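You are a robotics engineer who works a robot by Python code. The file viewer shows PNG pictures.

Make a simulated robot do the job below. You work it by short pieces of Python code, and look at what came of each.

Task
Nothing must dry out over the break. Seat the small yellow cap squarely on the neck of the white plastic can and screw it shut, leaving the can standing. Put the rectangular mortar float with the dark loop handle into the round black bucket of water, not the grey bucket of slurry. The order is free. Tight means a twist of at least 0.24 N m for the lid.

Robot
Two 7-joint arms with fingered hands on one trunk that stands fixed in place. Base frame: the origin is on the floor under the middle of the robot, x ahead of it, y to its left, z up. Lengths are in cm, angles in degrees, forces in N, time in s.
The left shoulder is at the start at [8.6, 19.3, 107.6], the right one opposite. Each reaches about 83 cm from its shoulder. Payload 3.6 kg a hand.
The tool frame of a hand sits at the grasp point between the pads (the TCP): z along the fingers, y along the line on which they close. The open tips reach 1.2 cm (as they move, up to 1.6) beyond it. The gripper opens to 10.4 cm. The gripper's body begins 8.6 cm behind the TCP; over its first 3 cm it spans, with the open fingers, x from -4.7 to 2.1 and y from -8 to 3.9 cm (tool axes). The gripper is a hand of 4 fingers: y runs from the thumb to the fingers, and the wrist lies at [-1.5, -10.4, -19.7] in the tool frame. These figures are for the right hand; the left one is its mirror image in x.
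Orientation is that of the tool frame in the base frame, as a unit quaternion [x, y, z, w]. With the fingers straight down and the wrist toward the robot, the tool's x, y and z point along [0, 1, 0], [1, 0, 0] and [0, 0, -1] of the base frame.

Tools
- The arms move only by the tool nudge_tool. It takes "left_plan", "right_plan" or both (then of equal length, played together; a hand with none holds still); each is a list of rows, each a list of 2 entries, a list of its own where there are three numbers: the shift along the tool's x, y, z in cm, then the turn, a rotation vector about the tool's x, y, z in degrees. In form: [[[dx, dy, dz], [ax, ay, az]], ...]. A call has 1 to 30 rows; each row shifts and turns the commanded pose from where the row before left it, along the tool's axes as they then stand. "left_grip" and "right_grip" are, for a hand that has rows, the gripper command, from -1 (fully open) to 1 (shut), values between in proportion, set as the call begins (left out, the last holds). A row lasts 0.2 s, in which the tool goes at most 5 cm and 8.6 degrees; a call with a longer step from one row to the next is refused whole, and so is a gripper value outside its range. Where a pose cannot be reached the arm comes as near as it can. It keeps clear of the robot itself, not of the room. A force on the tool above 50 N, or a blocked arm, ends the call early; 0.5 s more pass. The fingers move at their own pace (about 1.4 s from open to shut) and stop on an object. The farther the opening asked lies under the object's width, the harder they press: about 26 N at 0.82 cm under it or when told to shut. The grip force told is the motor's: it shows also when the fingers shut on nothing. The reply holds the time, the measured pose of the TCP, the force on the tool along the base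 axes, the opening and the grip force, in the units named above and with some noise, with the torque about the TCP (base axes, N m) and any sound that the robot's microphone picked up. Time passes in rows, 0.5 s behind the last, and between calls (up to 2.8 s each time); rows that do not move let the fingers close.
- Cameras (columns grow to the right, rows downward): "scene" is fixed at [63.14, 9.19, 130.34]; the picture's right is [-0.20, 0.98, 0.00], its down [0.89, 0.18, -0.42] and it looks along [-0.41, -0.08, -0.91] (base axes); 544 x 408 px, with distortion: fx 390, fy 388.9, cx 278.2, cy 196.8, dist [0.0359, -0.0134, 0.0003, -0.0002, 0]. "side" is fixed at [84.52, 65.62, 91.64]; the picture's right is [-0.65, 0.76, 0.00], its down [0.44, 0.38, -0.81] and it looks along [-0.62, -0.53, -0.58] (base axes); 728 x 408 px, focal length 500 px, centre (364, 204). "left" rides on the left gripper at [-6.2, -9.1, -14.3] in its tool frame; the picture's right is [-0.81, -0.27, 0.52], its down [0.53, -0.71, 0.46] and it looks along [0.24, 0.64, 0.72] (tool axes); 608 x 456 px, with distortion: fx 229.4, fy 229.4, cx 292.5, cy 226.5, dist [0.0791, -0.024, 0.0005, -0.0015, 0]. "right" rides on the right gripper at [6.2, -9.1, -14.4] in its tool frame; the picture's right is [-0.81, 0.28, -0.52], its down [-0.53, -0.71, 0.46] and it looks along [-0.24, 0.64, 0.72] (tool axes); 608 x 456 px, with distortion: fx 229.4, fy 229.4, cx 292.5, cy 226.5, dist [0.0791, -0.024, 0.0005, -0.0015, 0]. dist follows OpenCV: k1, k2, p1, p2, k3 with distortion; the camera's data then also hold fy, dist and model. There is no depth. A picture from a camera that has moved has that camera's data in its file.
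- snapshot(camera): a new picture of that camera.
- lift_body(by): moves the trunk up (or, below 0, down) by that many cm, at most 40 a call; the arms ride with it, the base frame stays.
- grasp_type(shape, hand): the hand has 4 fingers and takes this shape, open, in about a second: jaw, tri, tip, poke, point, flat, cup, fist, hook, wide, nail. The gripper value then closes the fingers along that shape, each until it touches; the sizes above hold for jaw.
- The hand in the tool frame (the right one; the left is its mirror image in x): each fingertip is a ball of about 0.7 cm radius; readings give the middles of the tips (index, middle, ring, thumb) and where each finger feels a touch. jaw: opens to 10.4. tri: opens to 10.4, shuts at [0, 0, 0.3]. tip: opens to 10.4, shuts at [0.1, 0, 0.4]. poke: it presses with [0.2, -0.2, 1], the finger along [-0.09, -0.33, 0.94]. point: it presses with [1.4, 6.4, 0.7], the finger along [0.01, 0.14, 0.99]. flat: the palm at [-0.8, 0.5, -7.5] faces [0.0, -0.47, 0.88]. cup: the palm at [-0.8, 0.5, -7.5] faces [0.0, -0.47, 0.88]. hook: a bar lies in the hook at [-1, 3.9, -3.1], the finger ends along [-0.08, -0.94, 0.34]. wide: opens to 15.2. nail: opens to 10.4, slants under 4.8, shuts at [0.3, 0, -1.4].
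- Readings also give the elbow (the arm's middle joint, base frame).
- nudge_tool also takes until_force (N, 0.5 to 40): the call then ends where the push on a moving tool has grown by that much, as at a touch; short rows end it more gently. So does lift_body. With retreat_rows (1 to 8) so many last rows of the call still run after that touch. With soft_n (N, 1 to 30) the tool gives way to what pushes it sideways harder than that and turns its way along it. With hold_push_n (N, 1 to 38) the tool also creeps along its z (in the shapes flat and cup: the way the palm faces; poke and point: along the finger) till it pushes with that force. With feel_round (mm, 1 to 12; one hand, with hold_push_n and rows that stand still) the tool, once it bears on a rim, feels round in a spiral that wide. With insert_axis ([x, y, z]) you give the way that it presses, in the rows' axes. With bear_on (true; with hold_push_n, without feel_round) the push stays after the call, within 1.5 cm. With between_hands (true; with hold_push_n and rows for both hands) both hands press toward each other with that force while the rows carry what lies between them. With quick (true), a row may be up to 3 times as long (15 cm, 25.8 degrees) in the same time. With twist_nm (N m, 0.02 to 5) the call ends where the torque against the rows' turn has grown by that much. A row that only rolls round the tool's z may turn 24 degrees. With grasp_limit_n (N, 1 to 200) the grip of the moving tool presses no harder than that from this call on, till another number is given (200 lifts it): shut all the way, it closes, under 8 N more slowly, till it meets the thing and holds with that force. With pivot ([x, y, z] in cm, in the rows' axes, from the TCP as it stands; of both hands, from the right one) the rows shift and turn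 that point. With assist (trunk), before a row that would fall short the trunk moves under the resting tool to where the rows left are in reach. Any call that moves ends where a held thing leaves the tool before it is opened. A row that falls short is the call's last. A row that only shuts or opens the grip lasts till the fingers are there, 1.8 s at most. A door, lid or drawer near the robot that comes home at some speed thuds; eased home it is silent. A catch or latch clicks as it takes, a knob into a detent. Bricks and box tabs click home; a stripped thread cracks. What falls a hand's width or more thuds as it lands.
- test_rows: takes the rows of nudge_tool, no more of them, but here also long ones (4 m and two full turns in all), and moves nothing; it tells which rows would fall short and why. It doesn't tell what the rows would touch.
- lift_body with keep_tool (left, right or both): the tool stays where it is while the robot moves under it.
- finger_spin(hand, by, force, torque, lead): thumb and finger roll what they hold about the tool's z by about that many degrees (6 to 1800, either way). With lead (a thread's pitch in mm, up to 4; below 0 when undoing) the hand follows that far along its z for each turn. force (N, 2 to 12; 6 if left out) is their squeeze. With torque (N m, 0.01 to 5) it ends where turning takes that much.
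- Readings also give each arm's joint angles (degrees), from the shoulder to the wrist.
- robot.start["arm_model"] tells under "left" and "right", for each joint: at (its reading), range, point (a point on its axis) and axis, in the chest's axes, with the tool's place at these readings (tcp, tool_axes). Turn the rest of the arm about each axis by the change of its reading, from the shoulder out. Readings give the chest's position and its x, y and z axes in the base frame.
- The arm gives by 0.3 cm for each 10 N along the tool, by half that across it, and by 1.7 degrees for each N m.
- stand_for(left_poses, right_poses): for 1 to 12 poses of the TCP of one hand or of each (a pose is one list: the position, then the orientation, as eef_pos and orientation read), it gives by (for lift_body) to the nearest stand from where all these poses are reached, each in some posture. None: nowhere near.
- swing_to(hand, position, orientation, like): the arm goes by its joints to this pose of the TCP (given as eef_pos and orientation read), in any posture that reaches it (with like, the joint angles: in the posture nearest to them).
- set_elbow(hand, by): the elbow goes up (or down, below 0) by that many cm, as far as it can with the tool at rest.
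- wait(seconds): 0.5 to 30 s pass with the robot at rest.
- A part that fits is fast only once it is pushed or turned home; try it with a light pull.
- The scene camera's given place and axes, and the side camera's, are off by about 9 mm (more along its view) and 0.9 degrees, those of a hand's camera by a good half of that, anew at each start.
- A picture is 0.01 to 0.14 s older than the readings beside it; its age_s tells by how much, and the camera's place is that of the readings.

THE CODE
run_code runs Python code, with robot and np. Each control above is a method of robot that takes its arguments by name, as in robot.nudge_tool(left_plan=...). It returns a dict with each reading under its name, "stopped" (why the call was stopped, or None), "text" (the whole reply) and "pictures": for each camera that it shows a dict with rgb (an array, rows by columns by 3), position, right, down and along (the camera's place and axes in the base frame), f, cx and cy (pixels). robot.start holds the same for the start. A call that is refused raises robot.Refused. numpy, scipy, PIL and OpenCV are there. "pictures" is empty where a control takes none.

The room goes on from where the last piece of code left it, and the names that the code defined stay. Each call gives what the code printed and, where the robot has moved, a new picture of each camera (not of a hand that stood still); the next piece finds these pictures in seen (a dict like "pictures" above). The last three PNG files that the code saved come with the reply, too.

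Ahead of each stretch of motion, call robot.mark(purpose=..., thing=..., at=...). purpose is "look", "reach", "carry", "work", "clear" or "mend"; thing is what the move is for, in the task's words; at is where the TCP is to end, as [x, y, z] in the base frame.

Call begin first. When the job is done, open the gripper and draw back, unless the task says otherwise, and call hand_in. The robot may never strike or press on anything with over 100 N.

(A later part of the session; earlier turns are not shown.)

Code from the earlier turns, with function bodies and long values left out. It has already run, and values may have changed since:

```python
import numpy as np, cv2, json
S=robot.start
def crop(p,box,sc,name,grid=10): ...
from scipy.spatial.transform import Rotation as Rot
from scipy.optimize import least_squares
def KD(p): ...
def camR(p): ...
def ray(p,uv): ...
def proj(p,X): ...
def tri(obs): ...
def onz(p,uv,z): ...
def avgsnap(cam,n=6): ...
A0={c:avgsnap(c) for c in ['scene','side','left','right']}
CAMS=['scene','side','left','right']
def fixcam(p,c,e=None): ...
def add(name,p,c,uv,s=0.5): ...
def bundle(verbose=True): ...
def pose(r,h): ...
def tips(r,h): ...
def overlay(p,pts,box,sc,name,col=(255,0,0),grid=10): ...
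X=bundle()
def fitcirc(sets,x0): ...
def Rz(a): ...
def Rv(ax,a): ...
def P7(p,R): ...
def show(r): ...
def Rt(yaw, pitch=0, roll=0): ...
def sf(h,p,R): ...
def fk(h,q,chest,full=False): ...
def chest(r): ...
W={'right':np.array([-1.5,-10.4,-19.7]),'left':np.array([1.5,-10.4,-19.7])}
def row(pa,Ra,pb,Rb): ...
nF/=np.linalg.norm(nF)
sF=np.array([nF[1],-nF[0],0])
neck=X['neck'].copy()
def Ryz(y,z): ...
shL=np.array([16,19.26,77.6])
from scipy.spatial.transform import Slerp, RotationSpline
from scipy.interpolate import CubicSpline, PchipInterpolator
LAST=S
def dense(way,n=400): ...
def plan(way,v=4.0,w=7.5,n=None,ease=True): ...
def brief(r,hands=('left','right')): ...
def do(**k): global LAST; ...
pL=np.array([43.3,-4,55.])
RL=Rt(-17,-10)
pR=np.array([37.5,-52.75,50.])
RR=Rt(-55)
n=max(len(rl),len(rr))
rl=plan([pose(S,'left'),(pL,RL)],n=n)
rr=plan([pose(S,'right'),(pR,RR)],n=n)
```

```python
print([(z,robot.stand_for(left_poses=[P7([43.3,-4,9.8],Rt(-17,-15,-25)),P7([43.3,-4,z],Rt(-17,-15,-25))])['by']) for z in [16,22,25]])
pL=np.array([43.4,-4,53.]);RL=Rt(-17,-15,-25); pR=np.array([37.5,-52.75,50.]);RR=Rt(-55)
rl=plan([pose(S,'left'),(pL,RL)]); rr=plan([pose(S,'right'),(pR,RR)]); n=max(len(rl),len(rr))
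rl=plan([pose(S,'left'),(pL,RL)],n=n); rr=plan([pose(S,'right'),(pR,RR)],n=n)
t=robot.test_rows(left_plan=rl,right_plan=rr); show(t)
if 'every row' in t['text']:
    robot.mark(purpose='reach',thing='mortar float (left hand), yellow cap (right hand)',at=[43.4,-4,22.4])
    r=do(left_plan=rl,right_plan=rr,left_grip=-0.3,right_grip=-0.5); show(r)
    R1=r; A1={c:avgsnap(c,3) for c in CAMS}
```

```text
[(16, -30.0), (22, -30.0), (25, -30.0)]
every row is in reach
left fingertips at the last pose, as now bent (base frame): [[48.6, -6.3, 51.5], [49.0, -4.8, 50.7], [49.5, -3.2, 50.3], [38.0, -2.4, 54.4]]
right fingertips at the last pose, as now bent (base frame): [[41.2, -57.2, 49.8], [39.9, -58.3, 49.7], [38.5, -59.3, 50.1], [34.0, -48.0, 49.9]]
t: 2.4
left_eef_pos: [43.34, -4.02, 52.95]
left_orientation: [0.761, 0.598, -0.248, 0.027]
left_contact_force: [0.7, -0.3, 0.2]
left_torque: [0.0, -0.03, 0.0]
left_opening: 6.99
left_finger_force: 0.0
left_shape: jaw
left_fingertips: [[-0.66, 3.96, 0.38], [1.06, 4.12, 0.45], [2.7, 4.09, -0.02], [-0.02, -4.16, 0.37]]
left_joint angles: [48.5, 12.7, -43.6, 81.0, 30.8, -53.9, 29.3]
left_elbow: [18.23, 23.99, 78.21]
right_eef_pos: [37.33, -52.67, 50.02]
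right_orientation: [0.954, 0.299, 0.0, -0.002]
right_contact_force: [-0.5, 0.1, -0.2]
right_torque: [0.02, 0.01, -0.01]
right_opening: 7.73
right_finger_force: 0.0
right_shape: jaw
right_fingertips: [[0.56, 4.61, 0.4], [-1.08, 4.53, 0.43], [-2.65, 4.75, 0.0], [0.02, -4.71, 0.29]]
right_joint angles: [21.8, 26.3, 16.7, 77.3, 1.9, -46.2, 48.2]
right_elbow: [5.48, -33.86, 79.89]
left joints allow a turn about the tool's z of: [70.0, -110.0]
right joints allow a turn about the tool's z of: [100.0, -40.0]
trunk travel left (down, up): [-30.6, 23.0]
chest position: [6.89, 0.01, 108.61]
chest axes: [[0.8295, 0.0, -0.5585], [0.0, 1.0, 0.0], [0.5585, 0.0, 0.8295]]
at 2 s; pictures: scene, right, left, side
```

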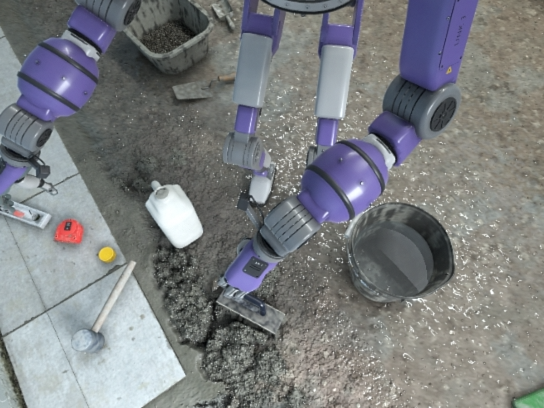

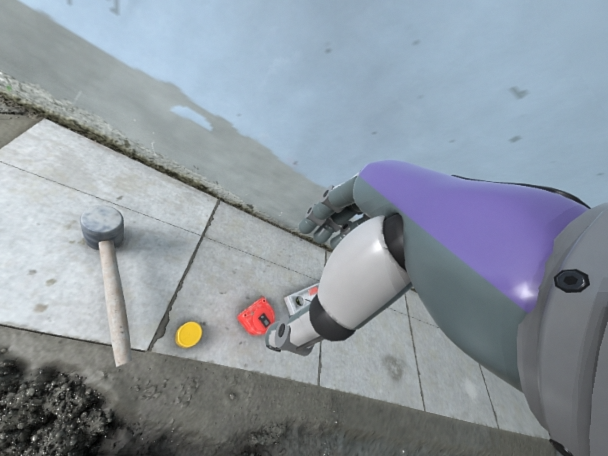

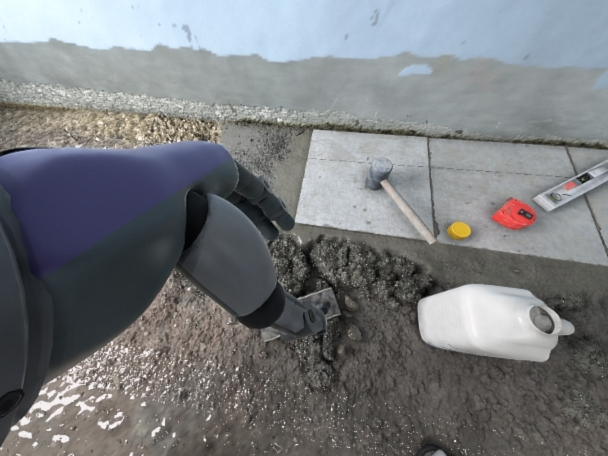

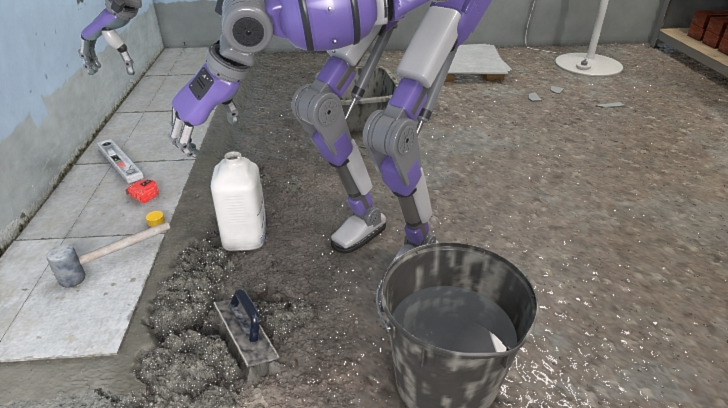

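```python
robot.mark(purpose='reach',thing='mortar float (left hand), yellow cap (right hand)',at=[43.4,-4,22.4])
r=LAST=robot.lift_body(by=-30.6); show(r)
R2=r; A2={c:avgsnap(c,4) for c in CAMS}
```

```text
t: 6.6
left_eef_pos: [43.5, -3.84, 22.47]
left_orientation: [0.761, 0.599, -0.247, 0.025]
left_contact_force: [0.1, -0.4, -0.1]
left_torque: [0.02, 0.0, 0.01]
left_opening: 6.99
left_finger_force: 0.2
left_shape: jaw
left_fingertips: [[-0.66, 3.96, 0.38], [1.06, 4.12, 0.45], [2.7, 4.09, -0.02], [-0.02, -4.16, 0.37]]
left_joint angles: [44.7, 9.3, -33.8, 94.5, 19.8, -58.6, 24.2]
left_elbow: [17.18, 22.82, 46.3]
right_eef_pos: [37.46, -52.8, 19.41]
right_orientation: [0.954, 0.3, -0.001, -0.003]
right_contact_force: [0.8, 0.3, -0.1]
right_torque: [-0.04, 0.01, -0.02]
right_opening: 7.73
right_finger_force: 0.1
right_shape: jaw
right_fingertips: [[0.56, 4.61, 0.4], [-1.08, 4.53, 0.43], [-2.65, 4.75, 0.0], [0.02, -4.71, 0.29]]
right_joint angles: [24.9, 19.3, 27.9, 84.8, 5.2, -42.5, 38.5]
right_elbow: [7.27, -30.88, 49.49]
trunk travel left (down, up): [0.0, 53.6]
chest position: [14.87, -0.0, 78.81]
chest axes: [[0.6747, 0.0, -0.7381], [0.0, 1.0, 0.0], [0.7381, 0.0, 0.6747]]
at 7 s; pictures: scene, right, left, side
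```

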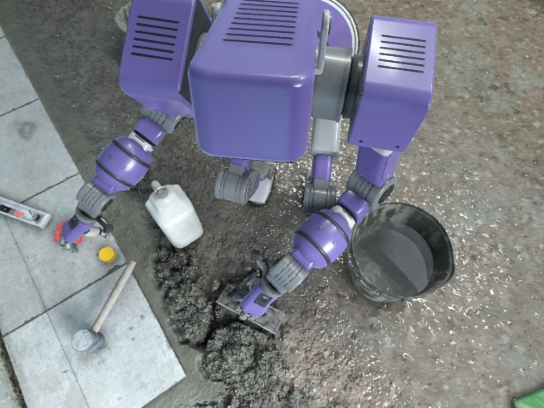

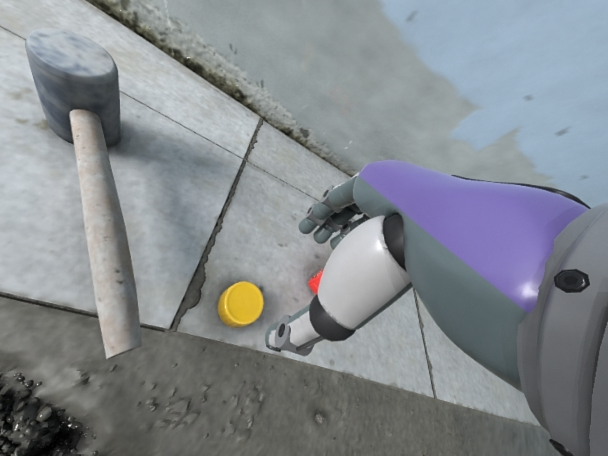

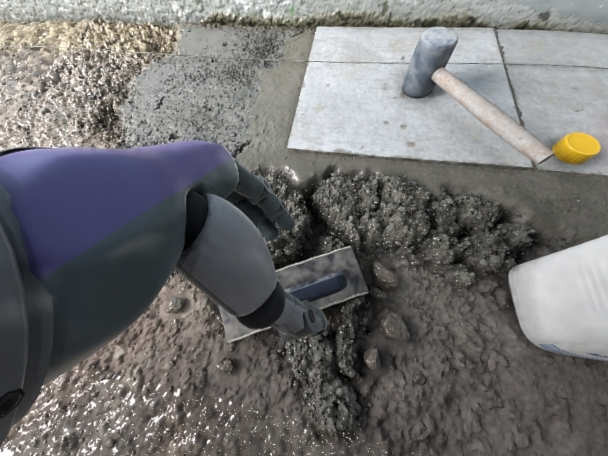

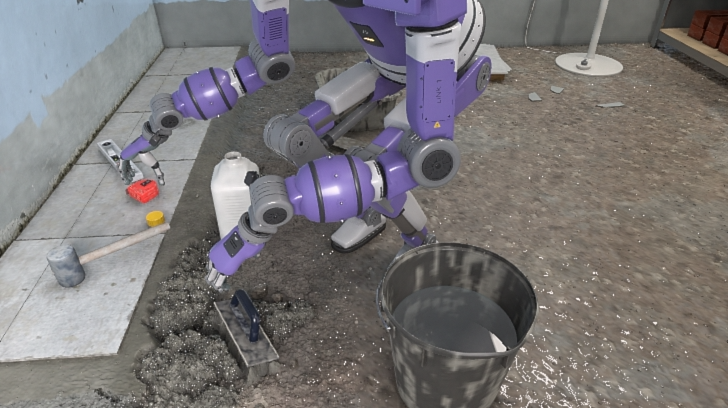

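```python
names=list(X); XP=np.array([X[n] for n in names])
overlay(fixcam(A1['left'],'left'),XP,(280,140,590,360),4,'a.png')
overlay(fixcam(A2['left'],'left'),XP,(210,90,608,360),3,'b.png')
overlay(fixcam(A1['right'],'right'),XP,(10,190,290,380),4,'c.png')
for A,c in [(A1,'left'),(A2,'left'),(A1,'right'),(A2,'right')]:
    print(c,{n:tuple(np.round(u,1).tolist()) for n,u in zip(names,proj(fixcam(A[c],c),XP)) if 0<u[0]<608 and 0<u[1]<456})
```

```text
left {'c1': (331.4, 286.9), 'c2': (341.1, 314.2), 'c3': (264.2, 341.6), 'c4': (256.1, 313.2), 'cap': (461.1, 229.0), 'fA': (328.4, 304.5), 'fB': (282.8, 320.3), 'hA': (323.0, 311.4), 'hB': (287.0, 323.0), 'lab': (525.8, 213.5), 'mal': (382.3, 164.4), 'neck': (545.8, 319.1), 's1': (368.2, 222.1), 's2': (364.6, 209.4), 's3': (354.6, 206.1), 'slab': (294.4, 221.9), 'stone': (517.4, 271.1)}
left {'c1': (351.9, 245.2), 'c2': (370.2, 293.2), 'c3': (228.1, 342.9), 'c4': (214.7, 291.2), 'cap': (585.2, 143.0), 'fA': (346.9, 275.6), 'fB': (263.4, 303.5), 'hA': (339.7, 283.6), 'hB': (268.2, 306.2), 'mal': (440.9, 36.0), 's1': (412.1, 143.0), 's2': (404.4, 125.2), 's3': (387.1, 121.3), 'slab': (287.4, 147.5)}
right {'c2': (3.7, 415.9), 'cap': (189.5, 334.6), 'fA': (56.7, 360.6), 'lab': (264.4, 320.4), 'mal': (102.8, 219.6), 's1': (40.5, 308.6), 's2': (50.7, 282.5), 's3': (32.2, 272.9), 'stone': (232.4, 397.0)}
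right {'cap': (242.0, 303.9), 'lab': (352.8, 289.4), 'mal': (72.1, 56.5), 'stone': (317.8, 420.3)}
at 7 s; pictures: a.png, b.png, c.png
```

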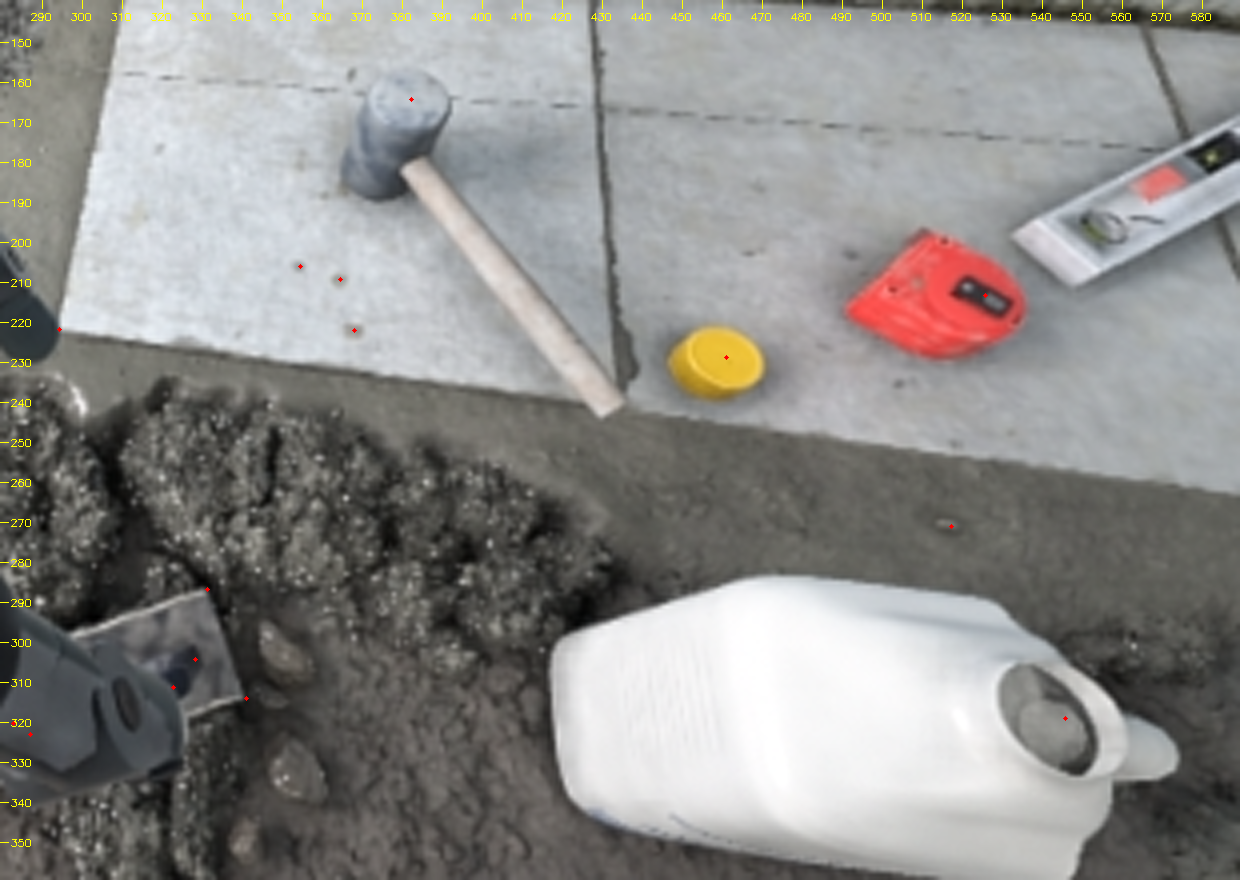

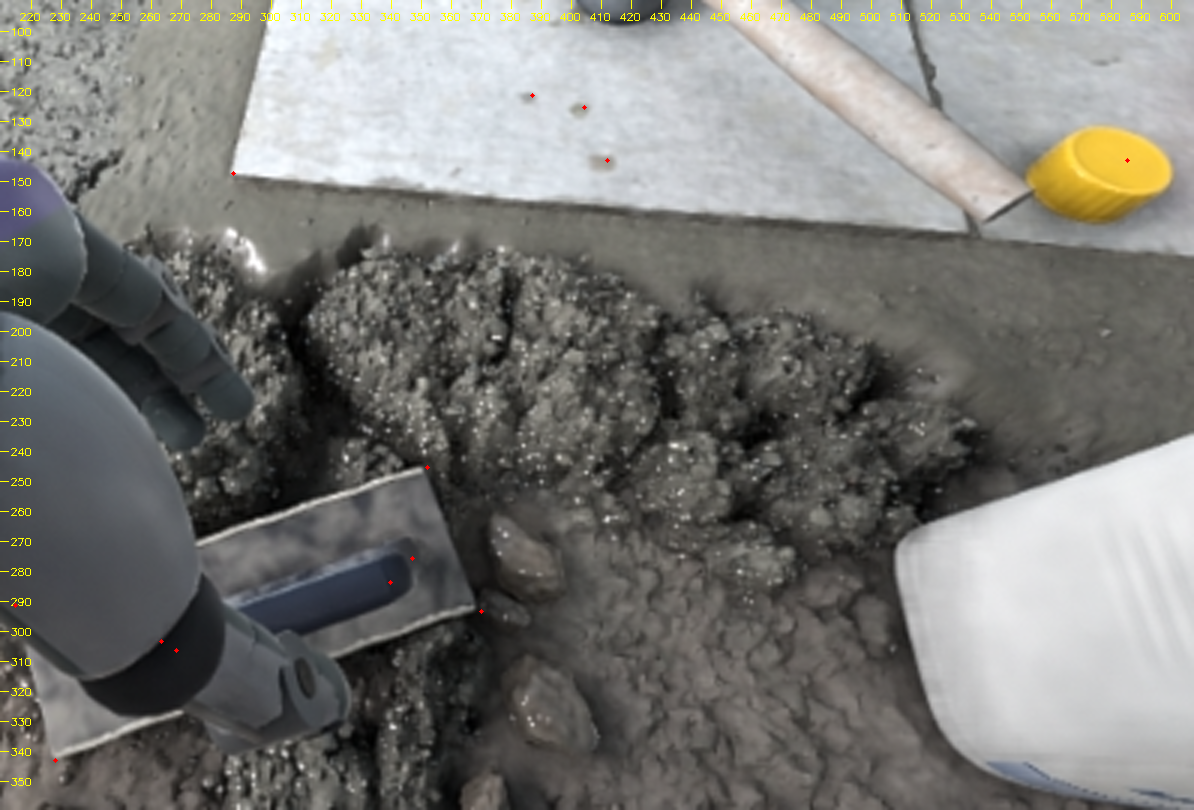

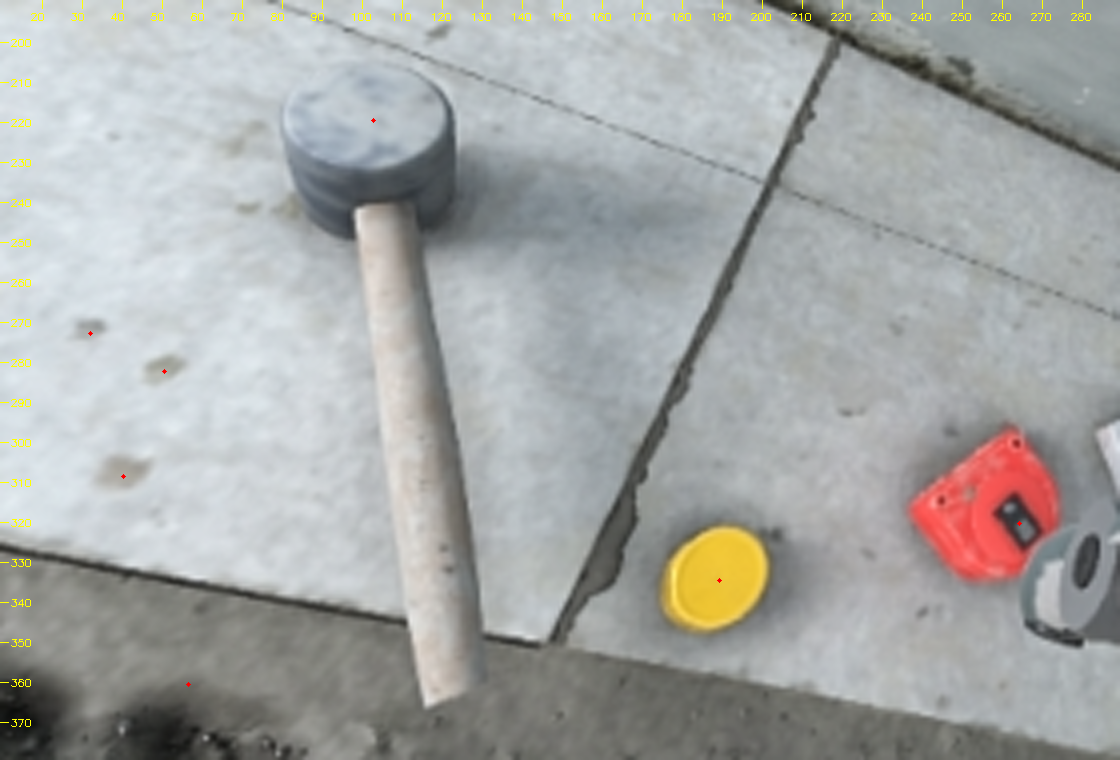

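```python
for n,uv in dict(cap=(459.5,228.5),neck=(541.5,319),lab=(525,213.75),stone=(516.3,270.3),s1=(367.75,222),s2=(364.25,209.25),s3=(354.25,206),mal=(381.75,164.5),c1=(331,287),c2=(340.5,314.25)).items(): add(n,A1['left'],'left',uv,.6)
for n,uv in dict(slab=(287.2,147.2),s1=(410.2,143.5),s2=(402.8,126.2),s3=(385.5,121.8),cap=(583.5,143.2),c1=(351.5,245.2),c2=(368.2,292.2),c3=(227.2,341.8)).items(): add(n,A2['left'],'left',uv,.7)
for n,uv in dict(s1=(40.25,307.25),s2=(50.5,281.5),s3=(31.75,271.5),mal=(100.75,218.75),cap=(189.5,334),lab=(264,319.75)).items(): add(n,A1['right'],'right',uv,.6)
X=bundle()
names=list(X); XP=np.array([X[n] for n in names])
overlay(fixcam(A2['right'],'right'),XP,(200,265,345,440),6,'a.png')
overlay(fixcam(A1['right'],'right'),XP,(200,370,270,420),8,'b.png')
from skimage import measure
```

```text
scene [ 0.21 -0.3  -0.    0.    0.13 -0.39] [0.29 0.33 0.3  0.16 0.14 0.13]
side [ 0.33 -0.46  0.2   0.12  0.15 -0.26] [0.23 0.32 0.34 0.15 0.12 0.14]
left [-0.    0.47  1.13  0.06  0.43 -0.32] [0.11 0.1  0.12 0.11 0.1  0.1 ]
right [-0.27 -0.13  0.18 -0.02  0.25  0.55] [0.12 0.13 0.12 0.11 0.13 0.11]
c1 [ 45.54 -14.57   5.71] [0.1  0.11 0.18]
c2 [ 38.95 -12.62   3.45] [0.1  0.11 0.25]
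c3 [45.05  7.4   3.59] [0.13 0.13 0.19]
c4 [51.62  5.54  5.5 ] [0.14 0.14 0.19]
cap [ 37.73 -52.92   7.74] [0.09 0.11 0.15]
fA [ 42.59 -11.21   4.87] [0.27 0.29 0.56]
fB [46.24  0.76  5.16] [0.5  0.65 1.14]
hA [41.82 -8.44 10.11] [0.26 0.27 0.5 ]
hB [44.65  0.06  9.84] [0.27 0.27 0.47]
lab [ 31.45 -67.9    9.36] [0.1  0.17 0.25]
mal [ 63.8  -46.7   14.73] [0.12 0.12 0.17]
neck [ 21.15 -34.32  26.53] [0.08 0.09 0.17]
s1 [ 54.26 -35.47   6.01] [0.1  0.1  0.15]
s2 [ 58.15 -37.58   5.98] [0.11 0.1  0.15]
s3 [ 60.87 -35.95   6.02] [0.11 0.1  0.15]
slab [ 67.53 -17.67   5.84] [0.14 0.13 0.18]
stone [ 22.17 -56.15   4.98] [0.1  0.18 0.26]
rms 0.46948827776233326 []
Traceback (most recent call last):
  File "code18", line 9, in <module>
    from skimage import measure
ModuleNotFoundError: No module named 'skimage'
at 7 s; pictures: a.png, b.png
```

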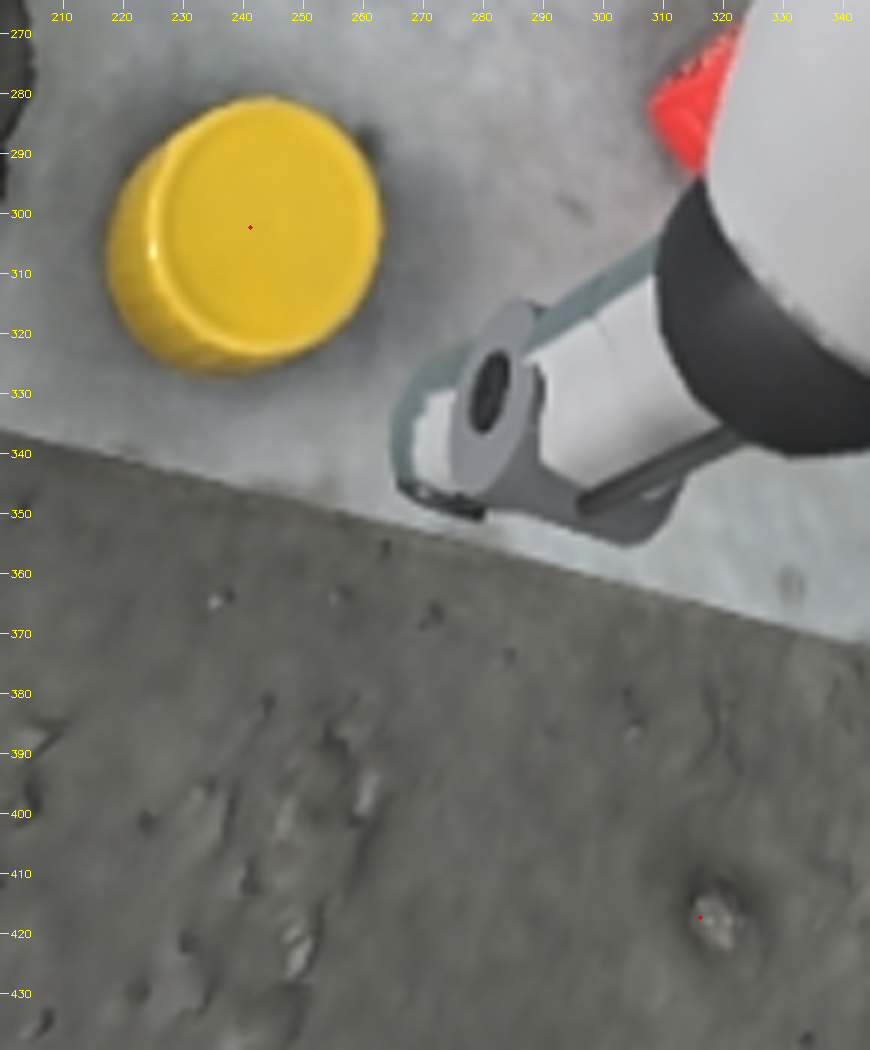

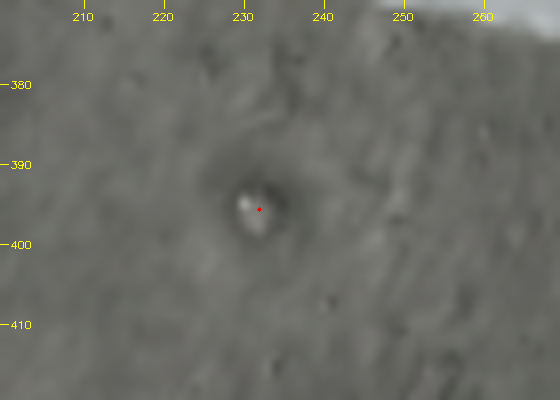

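```python
add('cap',A2['right'],'right',(243.5,302.2),.6); add('stone',A2['right'],'right',(318.5,418),1); add('stone',A1['right'],'right',(231.5,396),.7)
add('mal',A2['right'],'right',(70,54),2)
X=bundle()
def ycontour(p,c0,half=60,up=4):
    u,v=int(c0[0]),int(c0[1]); x0,y0=max(u-half,0),max(v-half,0)
    im=p['rgb'][y0:v+half,x0:u+half].astype(np.float32)
    s=(im[...,0]+im[...,1])/2-im[...,2]
    s=cv2.resize(s,None,fx=up,fy=up,interpolation=cv2.INTER_CUBIC)
    g=cv2.resize(im[...,1]/np.maximum(im[...,0],1),None,fx=up,fy=up)
    m=((s>0.42*np.percentile(s[s>50],60))&(g>0.6)).astype(np.uint8)
    cs,_=cv2.findContours(m,cv2.RETR_EXTERNAL,cv2.CHAIN_APPROX_NONE); c=max(cs,key=cv2.contourArea)[:,0]
    return (c+.5)/up-.5+[x0,y0]
ang=np.linspace(0,2*np.pi,72,endpoint=False); circ=np.c_[np.cos(ang),np.sin(ang),0*ang]; DIRS=circ[::2,:2]
def cylpts(top,r,h,R=None):
    q=np.r_[circ*r,circ*r-[0,0,h]]
    return np.array(top)+(q if R is None else R.apply(q))
views=[(A0,'right'),(A1,'right'),(A2,'right'),(A1,'left'),(A2,'left'),(A0,'scene')]
V=[]
for A,c in views:
    p=fixcam(A[c],c); ct=ycontour(p,proj(p,X['cap'])[0],35); V.append((p,(ct@DIRS.T).max(0)+.12))
def res(x): return np.concatenate([(proj(p,cylpts(x[:3],x[3],x[4]))@DIRS.T).max(0)-sup for p,sup in V])
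s=least_squares(res,list(X['cap'])+[2.35,2.1],loss='soft_l1',f_scale=.5); print('cap',s.x,np.abs(s.fun).reshape(len(V),-1).mean(1))
CAP=s.x
c=np.array([X[k] for k in ['c1','c2','c3','c4']]); fc=c.mean(0); fl=(c[2]+c[3]-c[0]-c[1])/2; fs=(c[0]+c[3]-c[1]-c[2])/2
print(fc,fl,np.linalg.norm(fl),fs,np.linalg.norm(fs)); fl/=np.linalg.norm(fl); fs-=fl*(fs@fl); fs/=np.linalg.norm(fs); fn=np.cross(fs,fl); print(fn)
FM=np.array([fl,fs,fn])
for k in ['hA','hB','fA','fB']: print(k,FM@(X[k]-fc))
def fp(a,b,c_): return fc+FM.T@np.array([a,b,c_])
box=np.array([fp(a,b,h) for a in np.linspace(-5.2,3.6,10) for b in (-1,1) for h in (3.9,5.5)])
overlay(fixcam(A0['side'],'side'),box,(205,280,290,375),10,'a.png')
overlay(fixcam(A0['scene'],'scene'),box,(210,275,290,340),10,'b.png')
overlay(fixcam(A2['left'],'left'),box,(260,235,380,335),8,'c.png')
```

```text
scene [ 0.23 -0.26  0.07 -0.02  0.16 -0.45] [0.29 0.32 0.3  0.16 0.14 0.13]
side [ 0.27 -0.35  0.26  0.06  0.14 -0.31] [0.23 0.3  0.34 0.14 0.11 0.13]
left [ 0.04  0.45  1.11  0.05  0.39 -0.34] [0.11 0.1  0.12 0.11 0.1  0.1 ]
right [-0.41 -0.11  0.17 -0.02  0.11  0.59] [0.1  0.11 0.11 0.09 0.1  0.11]
c1 [ 45.51 -14.63   5.74] [0.1  0.1  0.18]
c2 [ 38.93 -12.69   3.46] [0.1  0.1  0.25]
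c3 [45.04  7.32  3.59] [0.12 0.12 0.19]
c4 [51.61  5.45  5.49] [0.14 0.13 0.18]
cap [ 37.68 -52.99   7.79] [0.07 0.1  0.15]
fA [ 42.57 -11.28   4.9 ] [0.27 0.28 0.56]
fB [46.22  0.68  5.17] [0.5  0.65 1.14]
hA [41.8  -8.51 10.13] [0.26 0.26 0.5 ]
hB [44.64 -0.02  9.84] [0.27 0.27 0.47]
lab [ 31.41 -67.86   9.5 ] [0.09 0.16 0.23]
mal [ 63.73 -46.72  14.8 ] [0.11 0.11 0.15]
neck [ 21.13 -34.31  26.61] [0.07 0.09 0.16]
s1 [ 54.21 -35.52   6.07] [0.1  0.09 0.15]
s2 [ 58.1  -37.63   6.04] [0.1  0.1  0.15]
s3 [ 60.82 -36.     6.08] [0.11 0.1  0.15]
slab [ 67.5  -17.74   5.87] [0.13 0.12 0.18]
stone [ 22.16 -56.09   5.18] [0.09 0.1  0.19]
rms 0.491565387964573 []
cap [ 37.76 -53.13   7.71   2.33   2.05] [0.42 0.45 0.64 0.21 0.4  0.57]
[45.27 -3.64  4.57] [ 6.1  20.05 -0.06] 20.957131773520548 [ 6.57 -1.91  2.09] 7.158209853282614
[-0.28  0.09  0.96]
hA [-5.69 -0.2   5.85]
hB [ 3.26 -0.05  5.53]
fA [-8.1  -0.25  0.39]
fB [ 4.41 -0.16  0.69]
at 7 s; pictures: a.png, b.png, c.png
```

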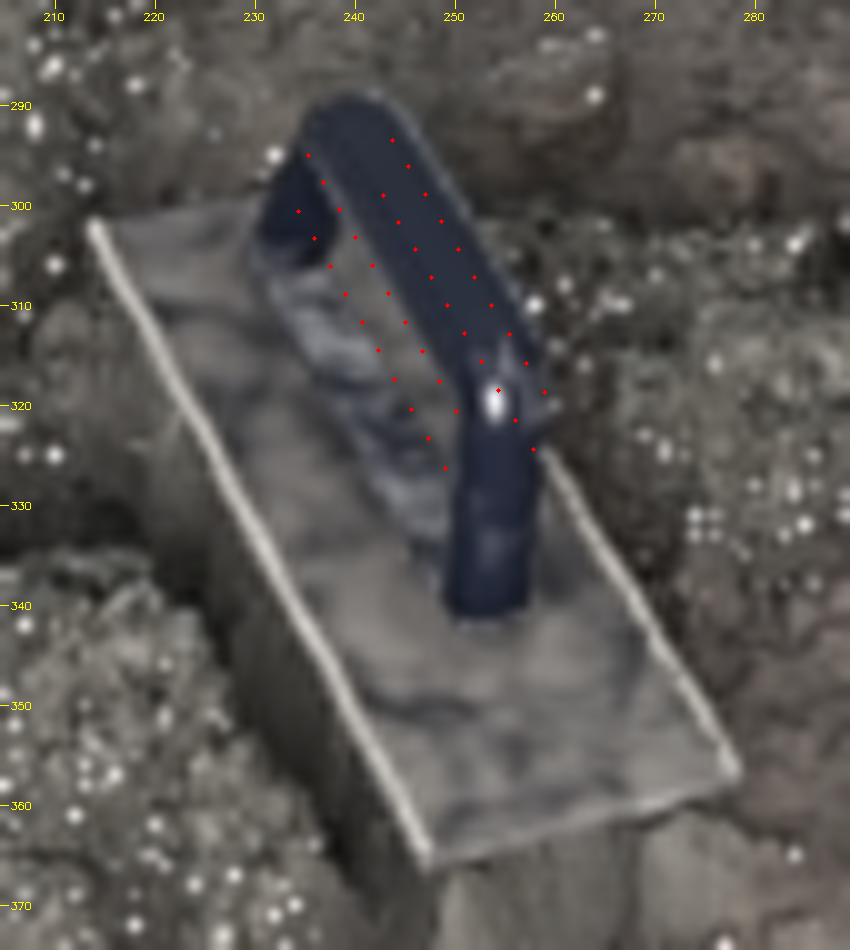

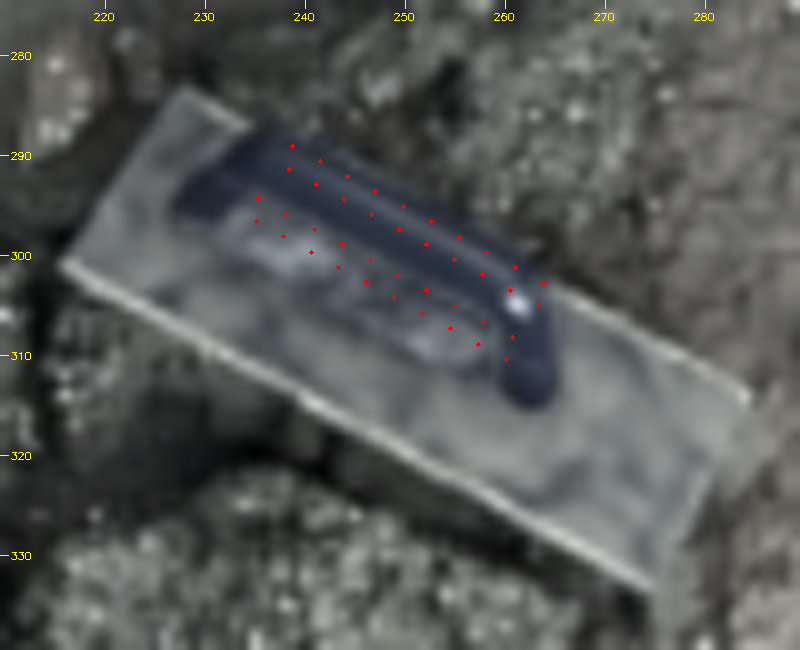

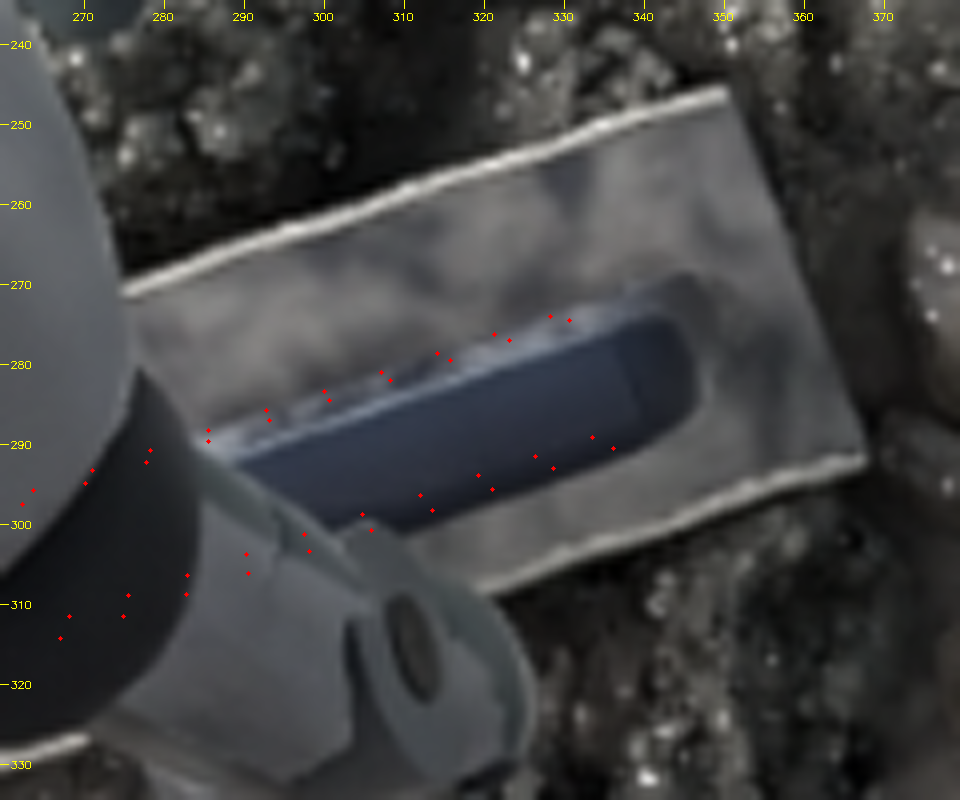

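```python
bar=fp(-0.7,-0.12,5.45); RG=Rt(-17,-15,-25); pG=bar-RG.apply([0.3,0,-0.2]); print(bar,pG)
rl=plan([pose(LAST,'left'),(pG,RG)],v=3)
t=robot.test_rows(left_plan=rl); show(t)
if 'every row' in t['text']:
    robot.mark(purpose='reach',thing='mortar float',at=pG.tolist())
    r=do(left_plan=rl,left_grip=0.0); brief(r,['left'])
    overlay(fixcam(r['pictures']['side'],'side'),tips(r,'left'),(190,230,320,380),7,'a.png')
    overlay(fixcam(r['pictures']['left'],'left'),[fp(a,-.12,5.45) for a in np.linspace(-5,3,9)],(180,150,460,400),4,'b.png')
```

```text
[43.44 -3.79  9.75] [43.32 -4.13  9.7 ]
every row is in reach
left fingertips at the last pose, as now bent (base frame): [[46.7, -6.1, 8.5], [47.1, -4.6, 7.8], [47.5, -3.0, 7.5], [39.4, -3.2, 10.4]]
t 8.2 stopped None
left [43.12, -4.42, 9.63] [0.761, 0.598, -0.249, 0.026] F [-0.9, -0.8, -0.2] T [0.03, 0.01, 0.01] open 5.16 ff 0.2 q [54.3, 5.2, -43.0, 56.4, 31.1, -30.1, 15.8]
Traceback (most recent call last):
  File "code20", line 8, in <module>
    overlay(fixcam(r['pictures']['side'],'side'),tips(r,'left'),(190,230,320,380),7,'a.png')
                   ~~~~~~~~~~~~~^^^^^^^^
KeyError: 'side'
at 8 s; pictures: scene, left, side
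```

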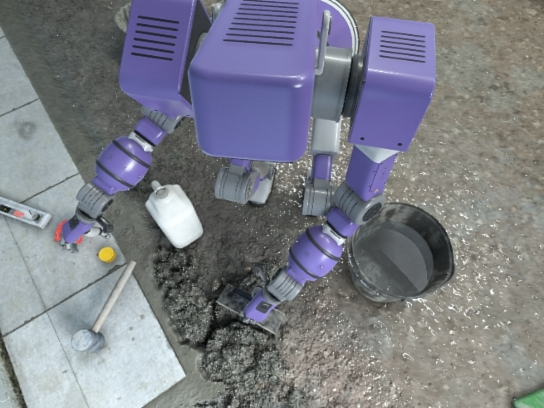

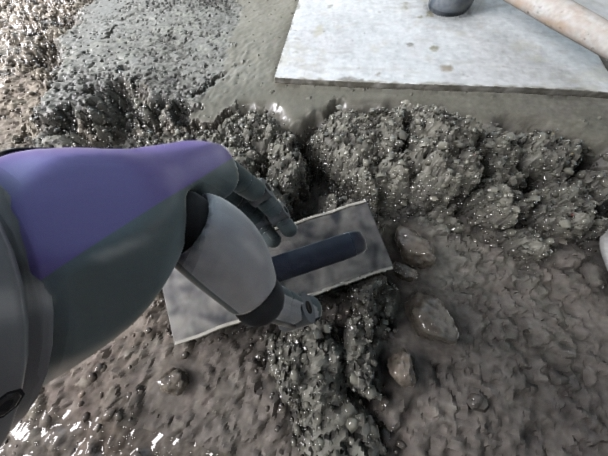

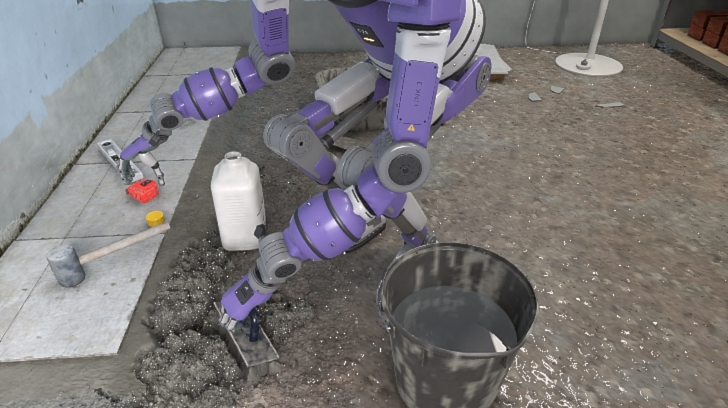

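```python
R3=LAST; A3={c:avgsnap(c,3) for c in ['left','side']}
bp=np.array([fp(a,-.12,5.45) for a in np.linspace(-5,3,9)])
overlay(fixcam(A3['side'],'side'),np.r_[tips(R3,'left'),bp],(200,260,300,380),8,'a.png')
overlay(fixcam(A3['left'],'left'),np.r_[tips(R3,'left'),bp,c],(160,170,420,360),4,'b.png')
p,R=pose(R3,'left'); print(R.inv().apply(bar-p),R3['left_fingertips'])
```

```text
[ 0.56  0.09 -0.43] [[-0.59, 3.23, 0.41], [1.08, 3.3, 0.44], [2.72, 3.44, 0.05], [-0.01, -3.4, 0.35]]
at 8 s; pictures: a.png, b.png
```

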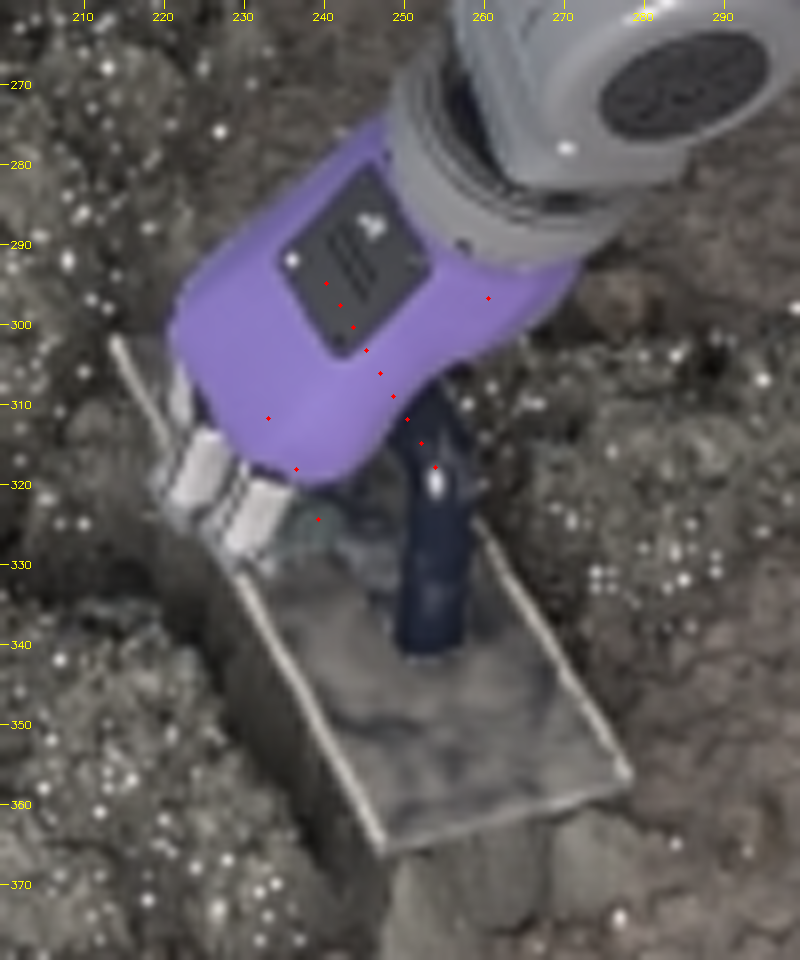

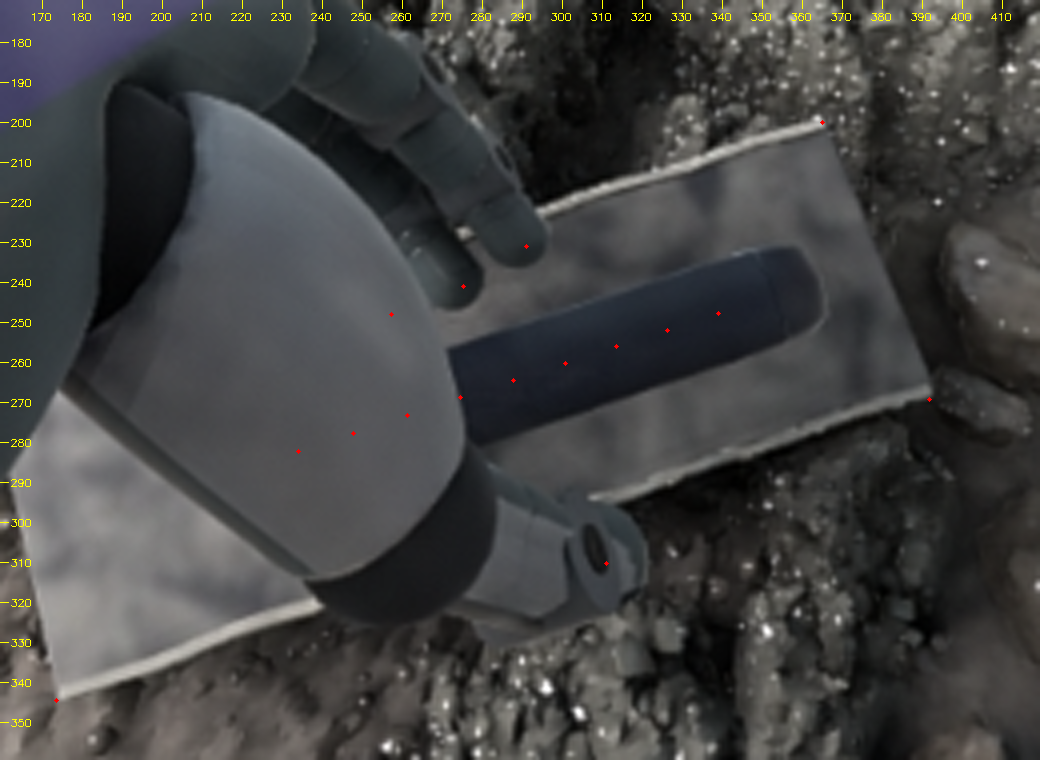

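```python
Z=[[0,0,0],[0,0,0]]
robot.mark(purpose='reach',thing='mortar float',at=list(LAST['left_eef_pos']))
r=do(left_plan=[Z],left_grip=1); show(r)
R4=r; A4={c:avgsnap(c,2) for c in ['left','side']}
overlay(fixcam(A4['left'],'left'),np.r_[tips(R4,'left'),bp,c],(160,170,420,360),4,'b.png')
```

```text
t: 10.1
left_eef_pos: [43.09, -4.41, 9.6]
left_orientation: [0.761, 0.599, -0.248, 0.027]
left_contact_force: [0.1, 0.1, -0.2]
left_mean force: [-0.18, 0.08, 0.03]
left_torque: [-0.02, -0.01, -0.03]
left_opening: 1.06
left_finger_force: 11.4
left_shape: jaw
left_fingertips: [[-0.58, 1.12, 0.4], [1.04, 0.65, 0.37], [2.72, 0.5, 0.09], [0.03, -1.74, 0.3]]
left_touch: [[-0.67, 0.43, 0.38], [0.87, 0.19, 0.11], -, [-0.01, -1.15, 0.13]]
left_joint angles: [54.2, 5.2, -43.0, 56.4, 30.9, -30.1, 16.0]
left_elbow: [21.89, 19.96, 46.66]
right_eef_pos: [37.48, -52.8, 19.41]
right_orientation: [0.954, 0.3, -0.001, -0.003]
right_contact_force: [0.8, -1.1, -0.3]
right_mean force: [-0.04, 0.13, -0.08]
right_torque: [-0.01, 0.0, 0.03]
right_opening: 7.73
right_finger_force: 0.1
right_shape: jaw
right_fingertips: [[0.56, 4.61, 0.4], [-1.08, 4.53, 0.43], [-2.65, 4.75, 0.0], [0.02, -4.71, 0.29]]
right_joint angles: [24.8, 19.3, 27.9, 84.9, 5.2, -42.6, 38.5]
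right_elbow: [7.4, -30.78, 49.62]
left joints allow a turn about the tool's z of: [10.0, 0.0]
trunk travel left (down, up): [0.0, 53.6]
chest position: [14.87, -0.0, 78.76]
chest axes: [[0.6748, 0.0, -0.738], [0.0, 1.0, 0.0], [0.738, 0.0, 0.6748]]
at 10 s; pictures: scene, left, side, b.png
```

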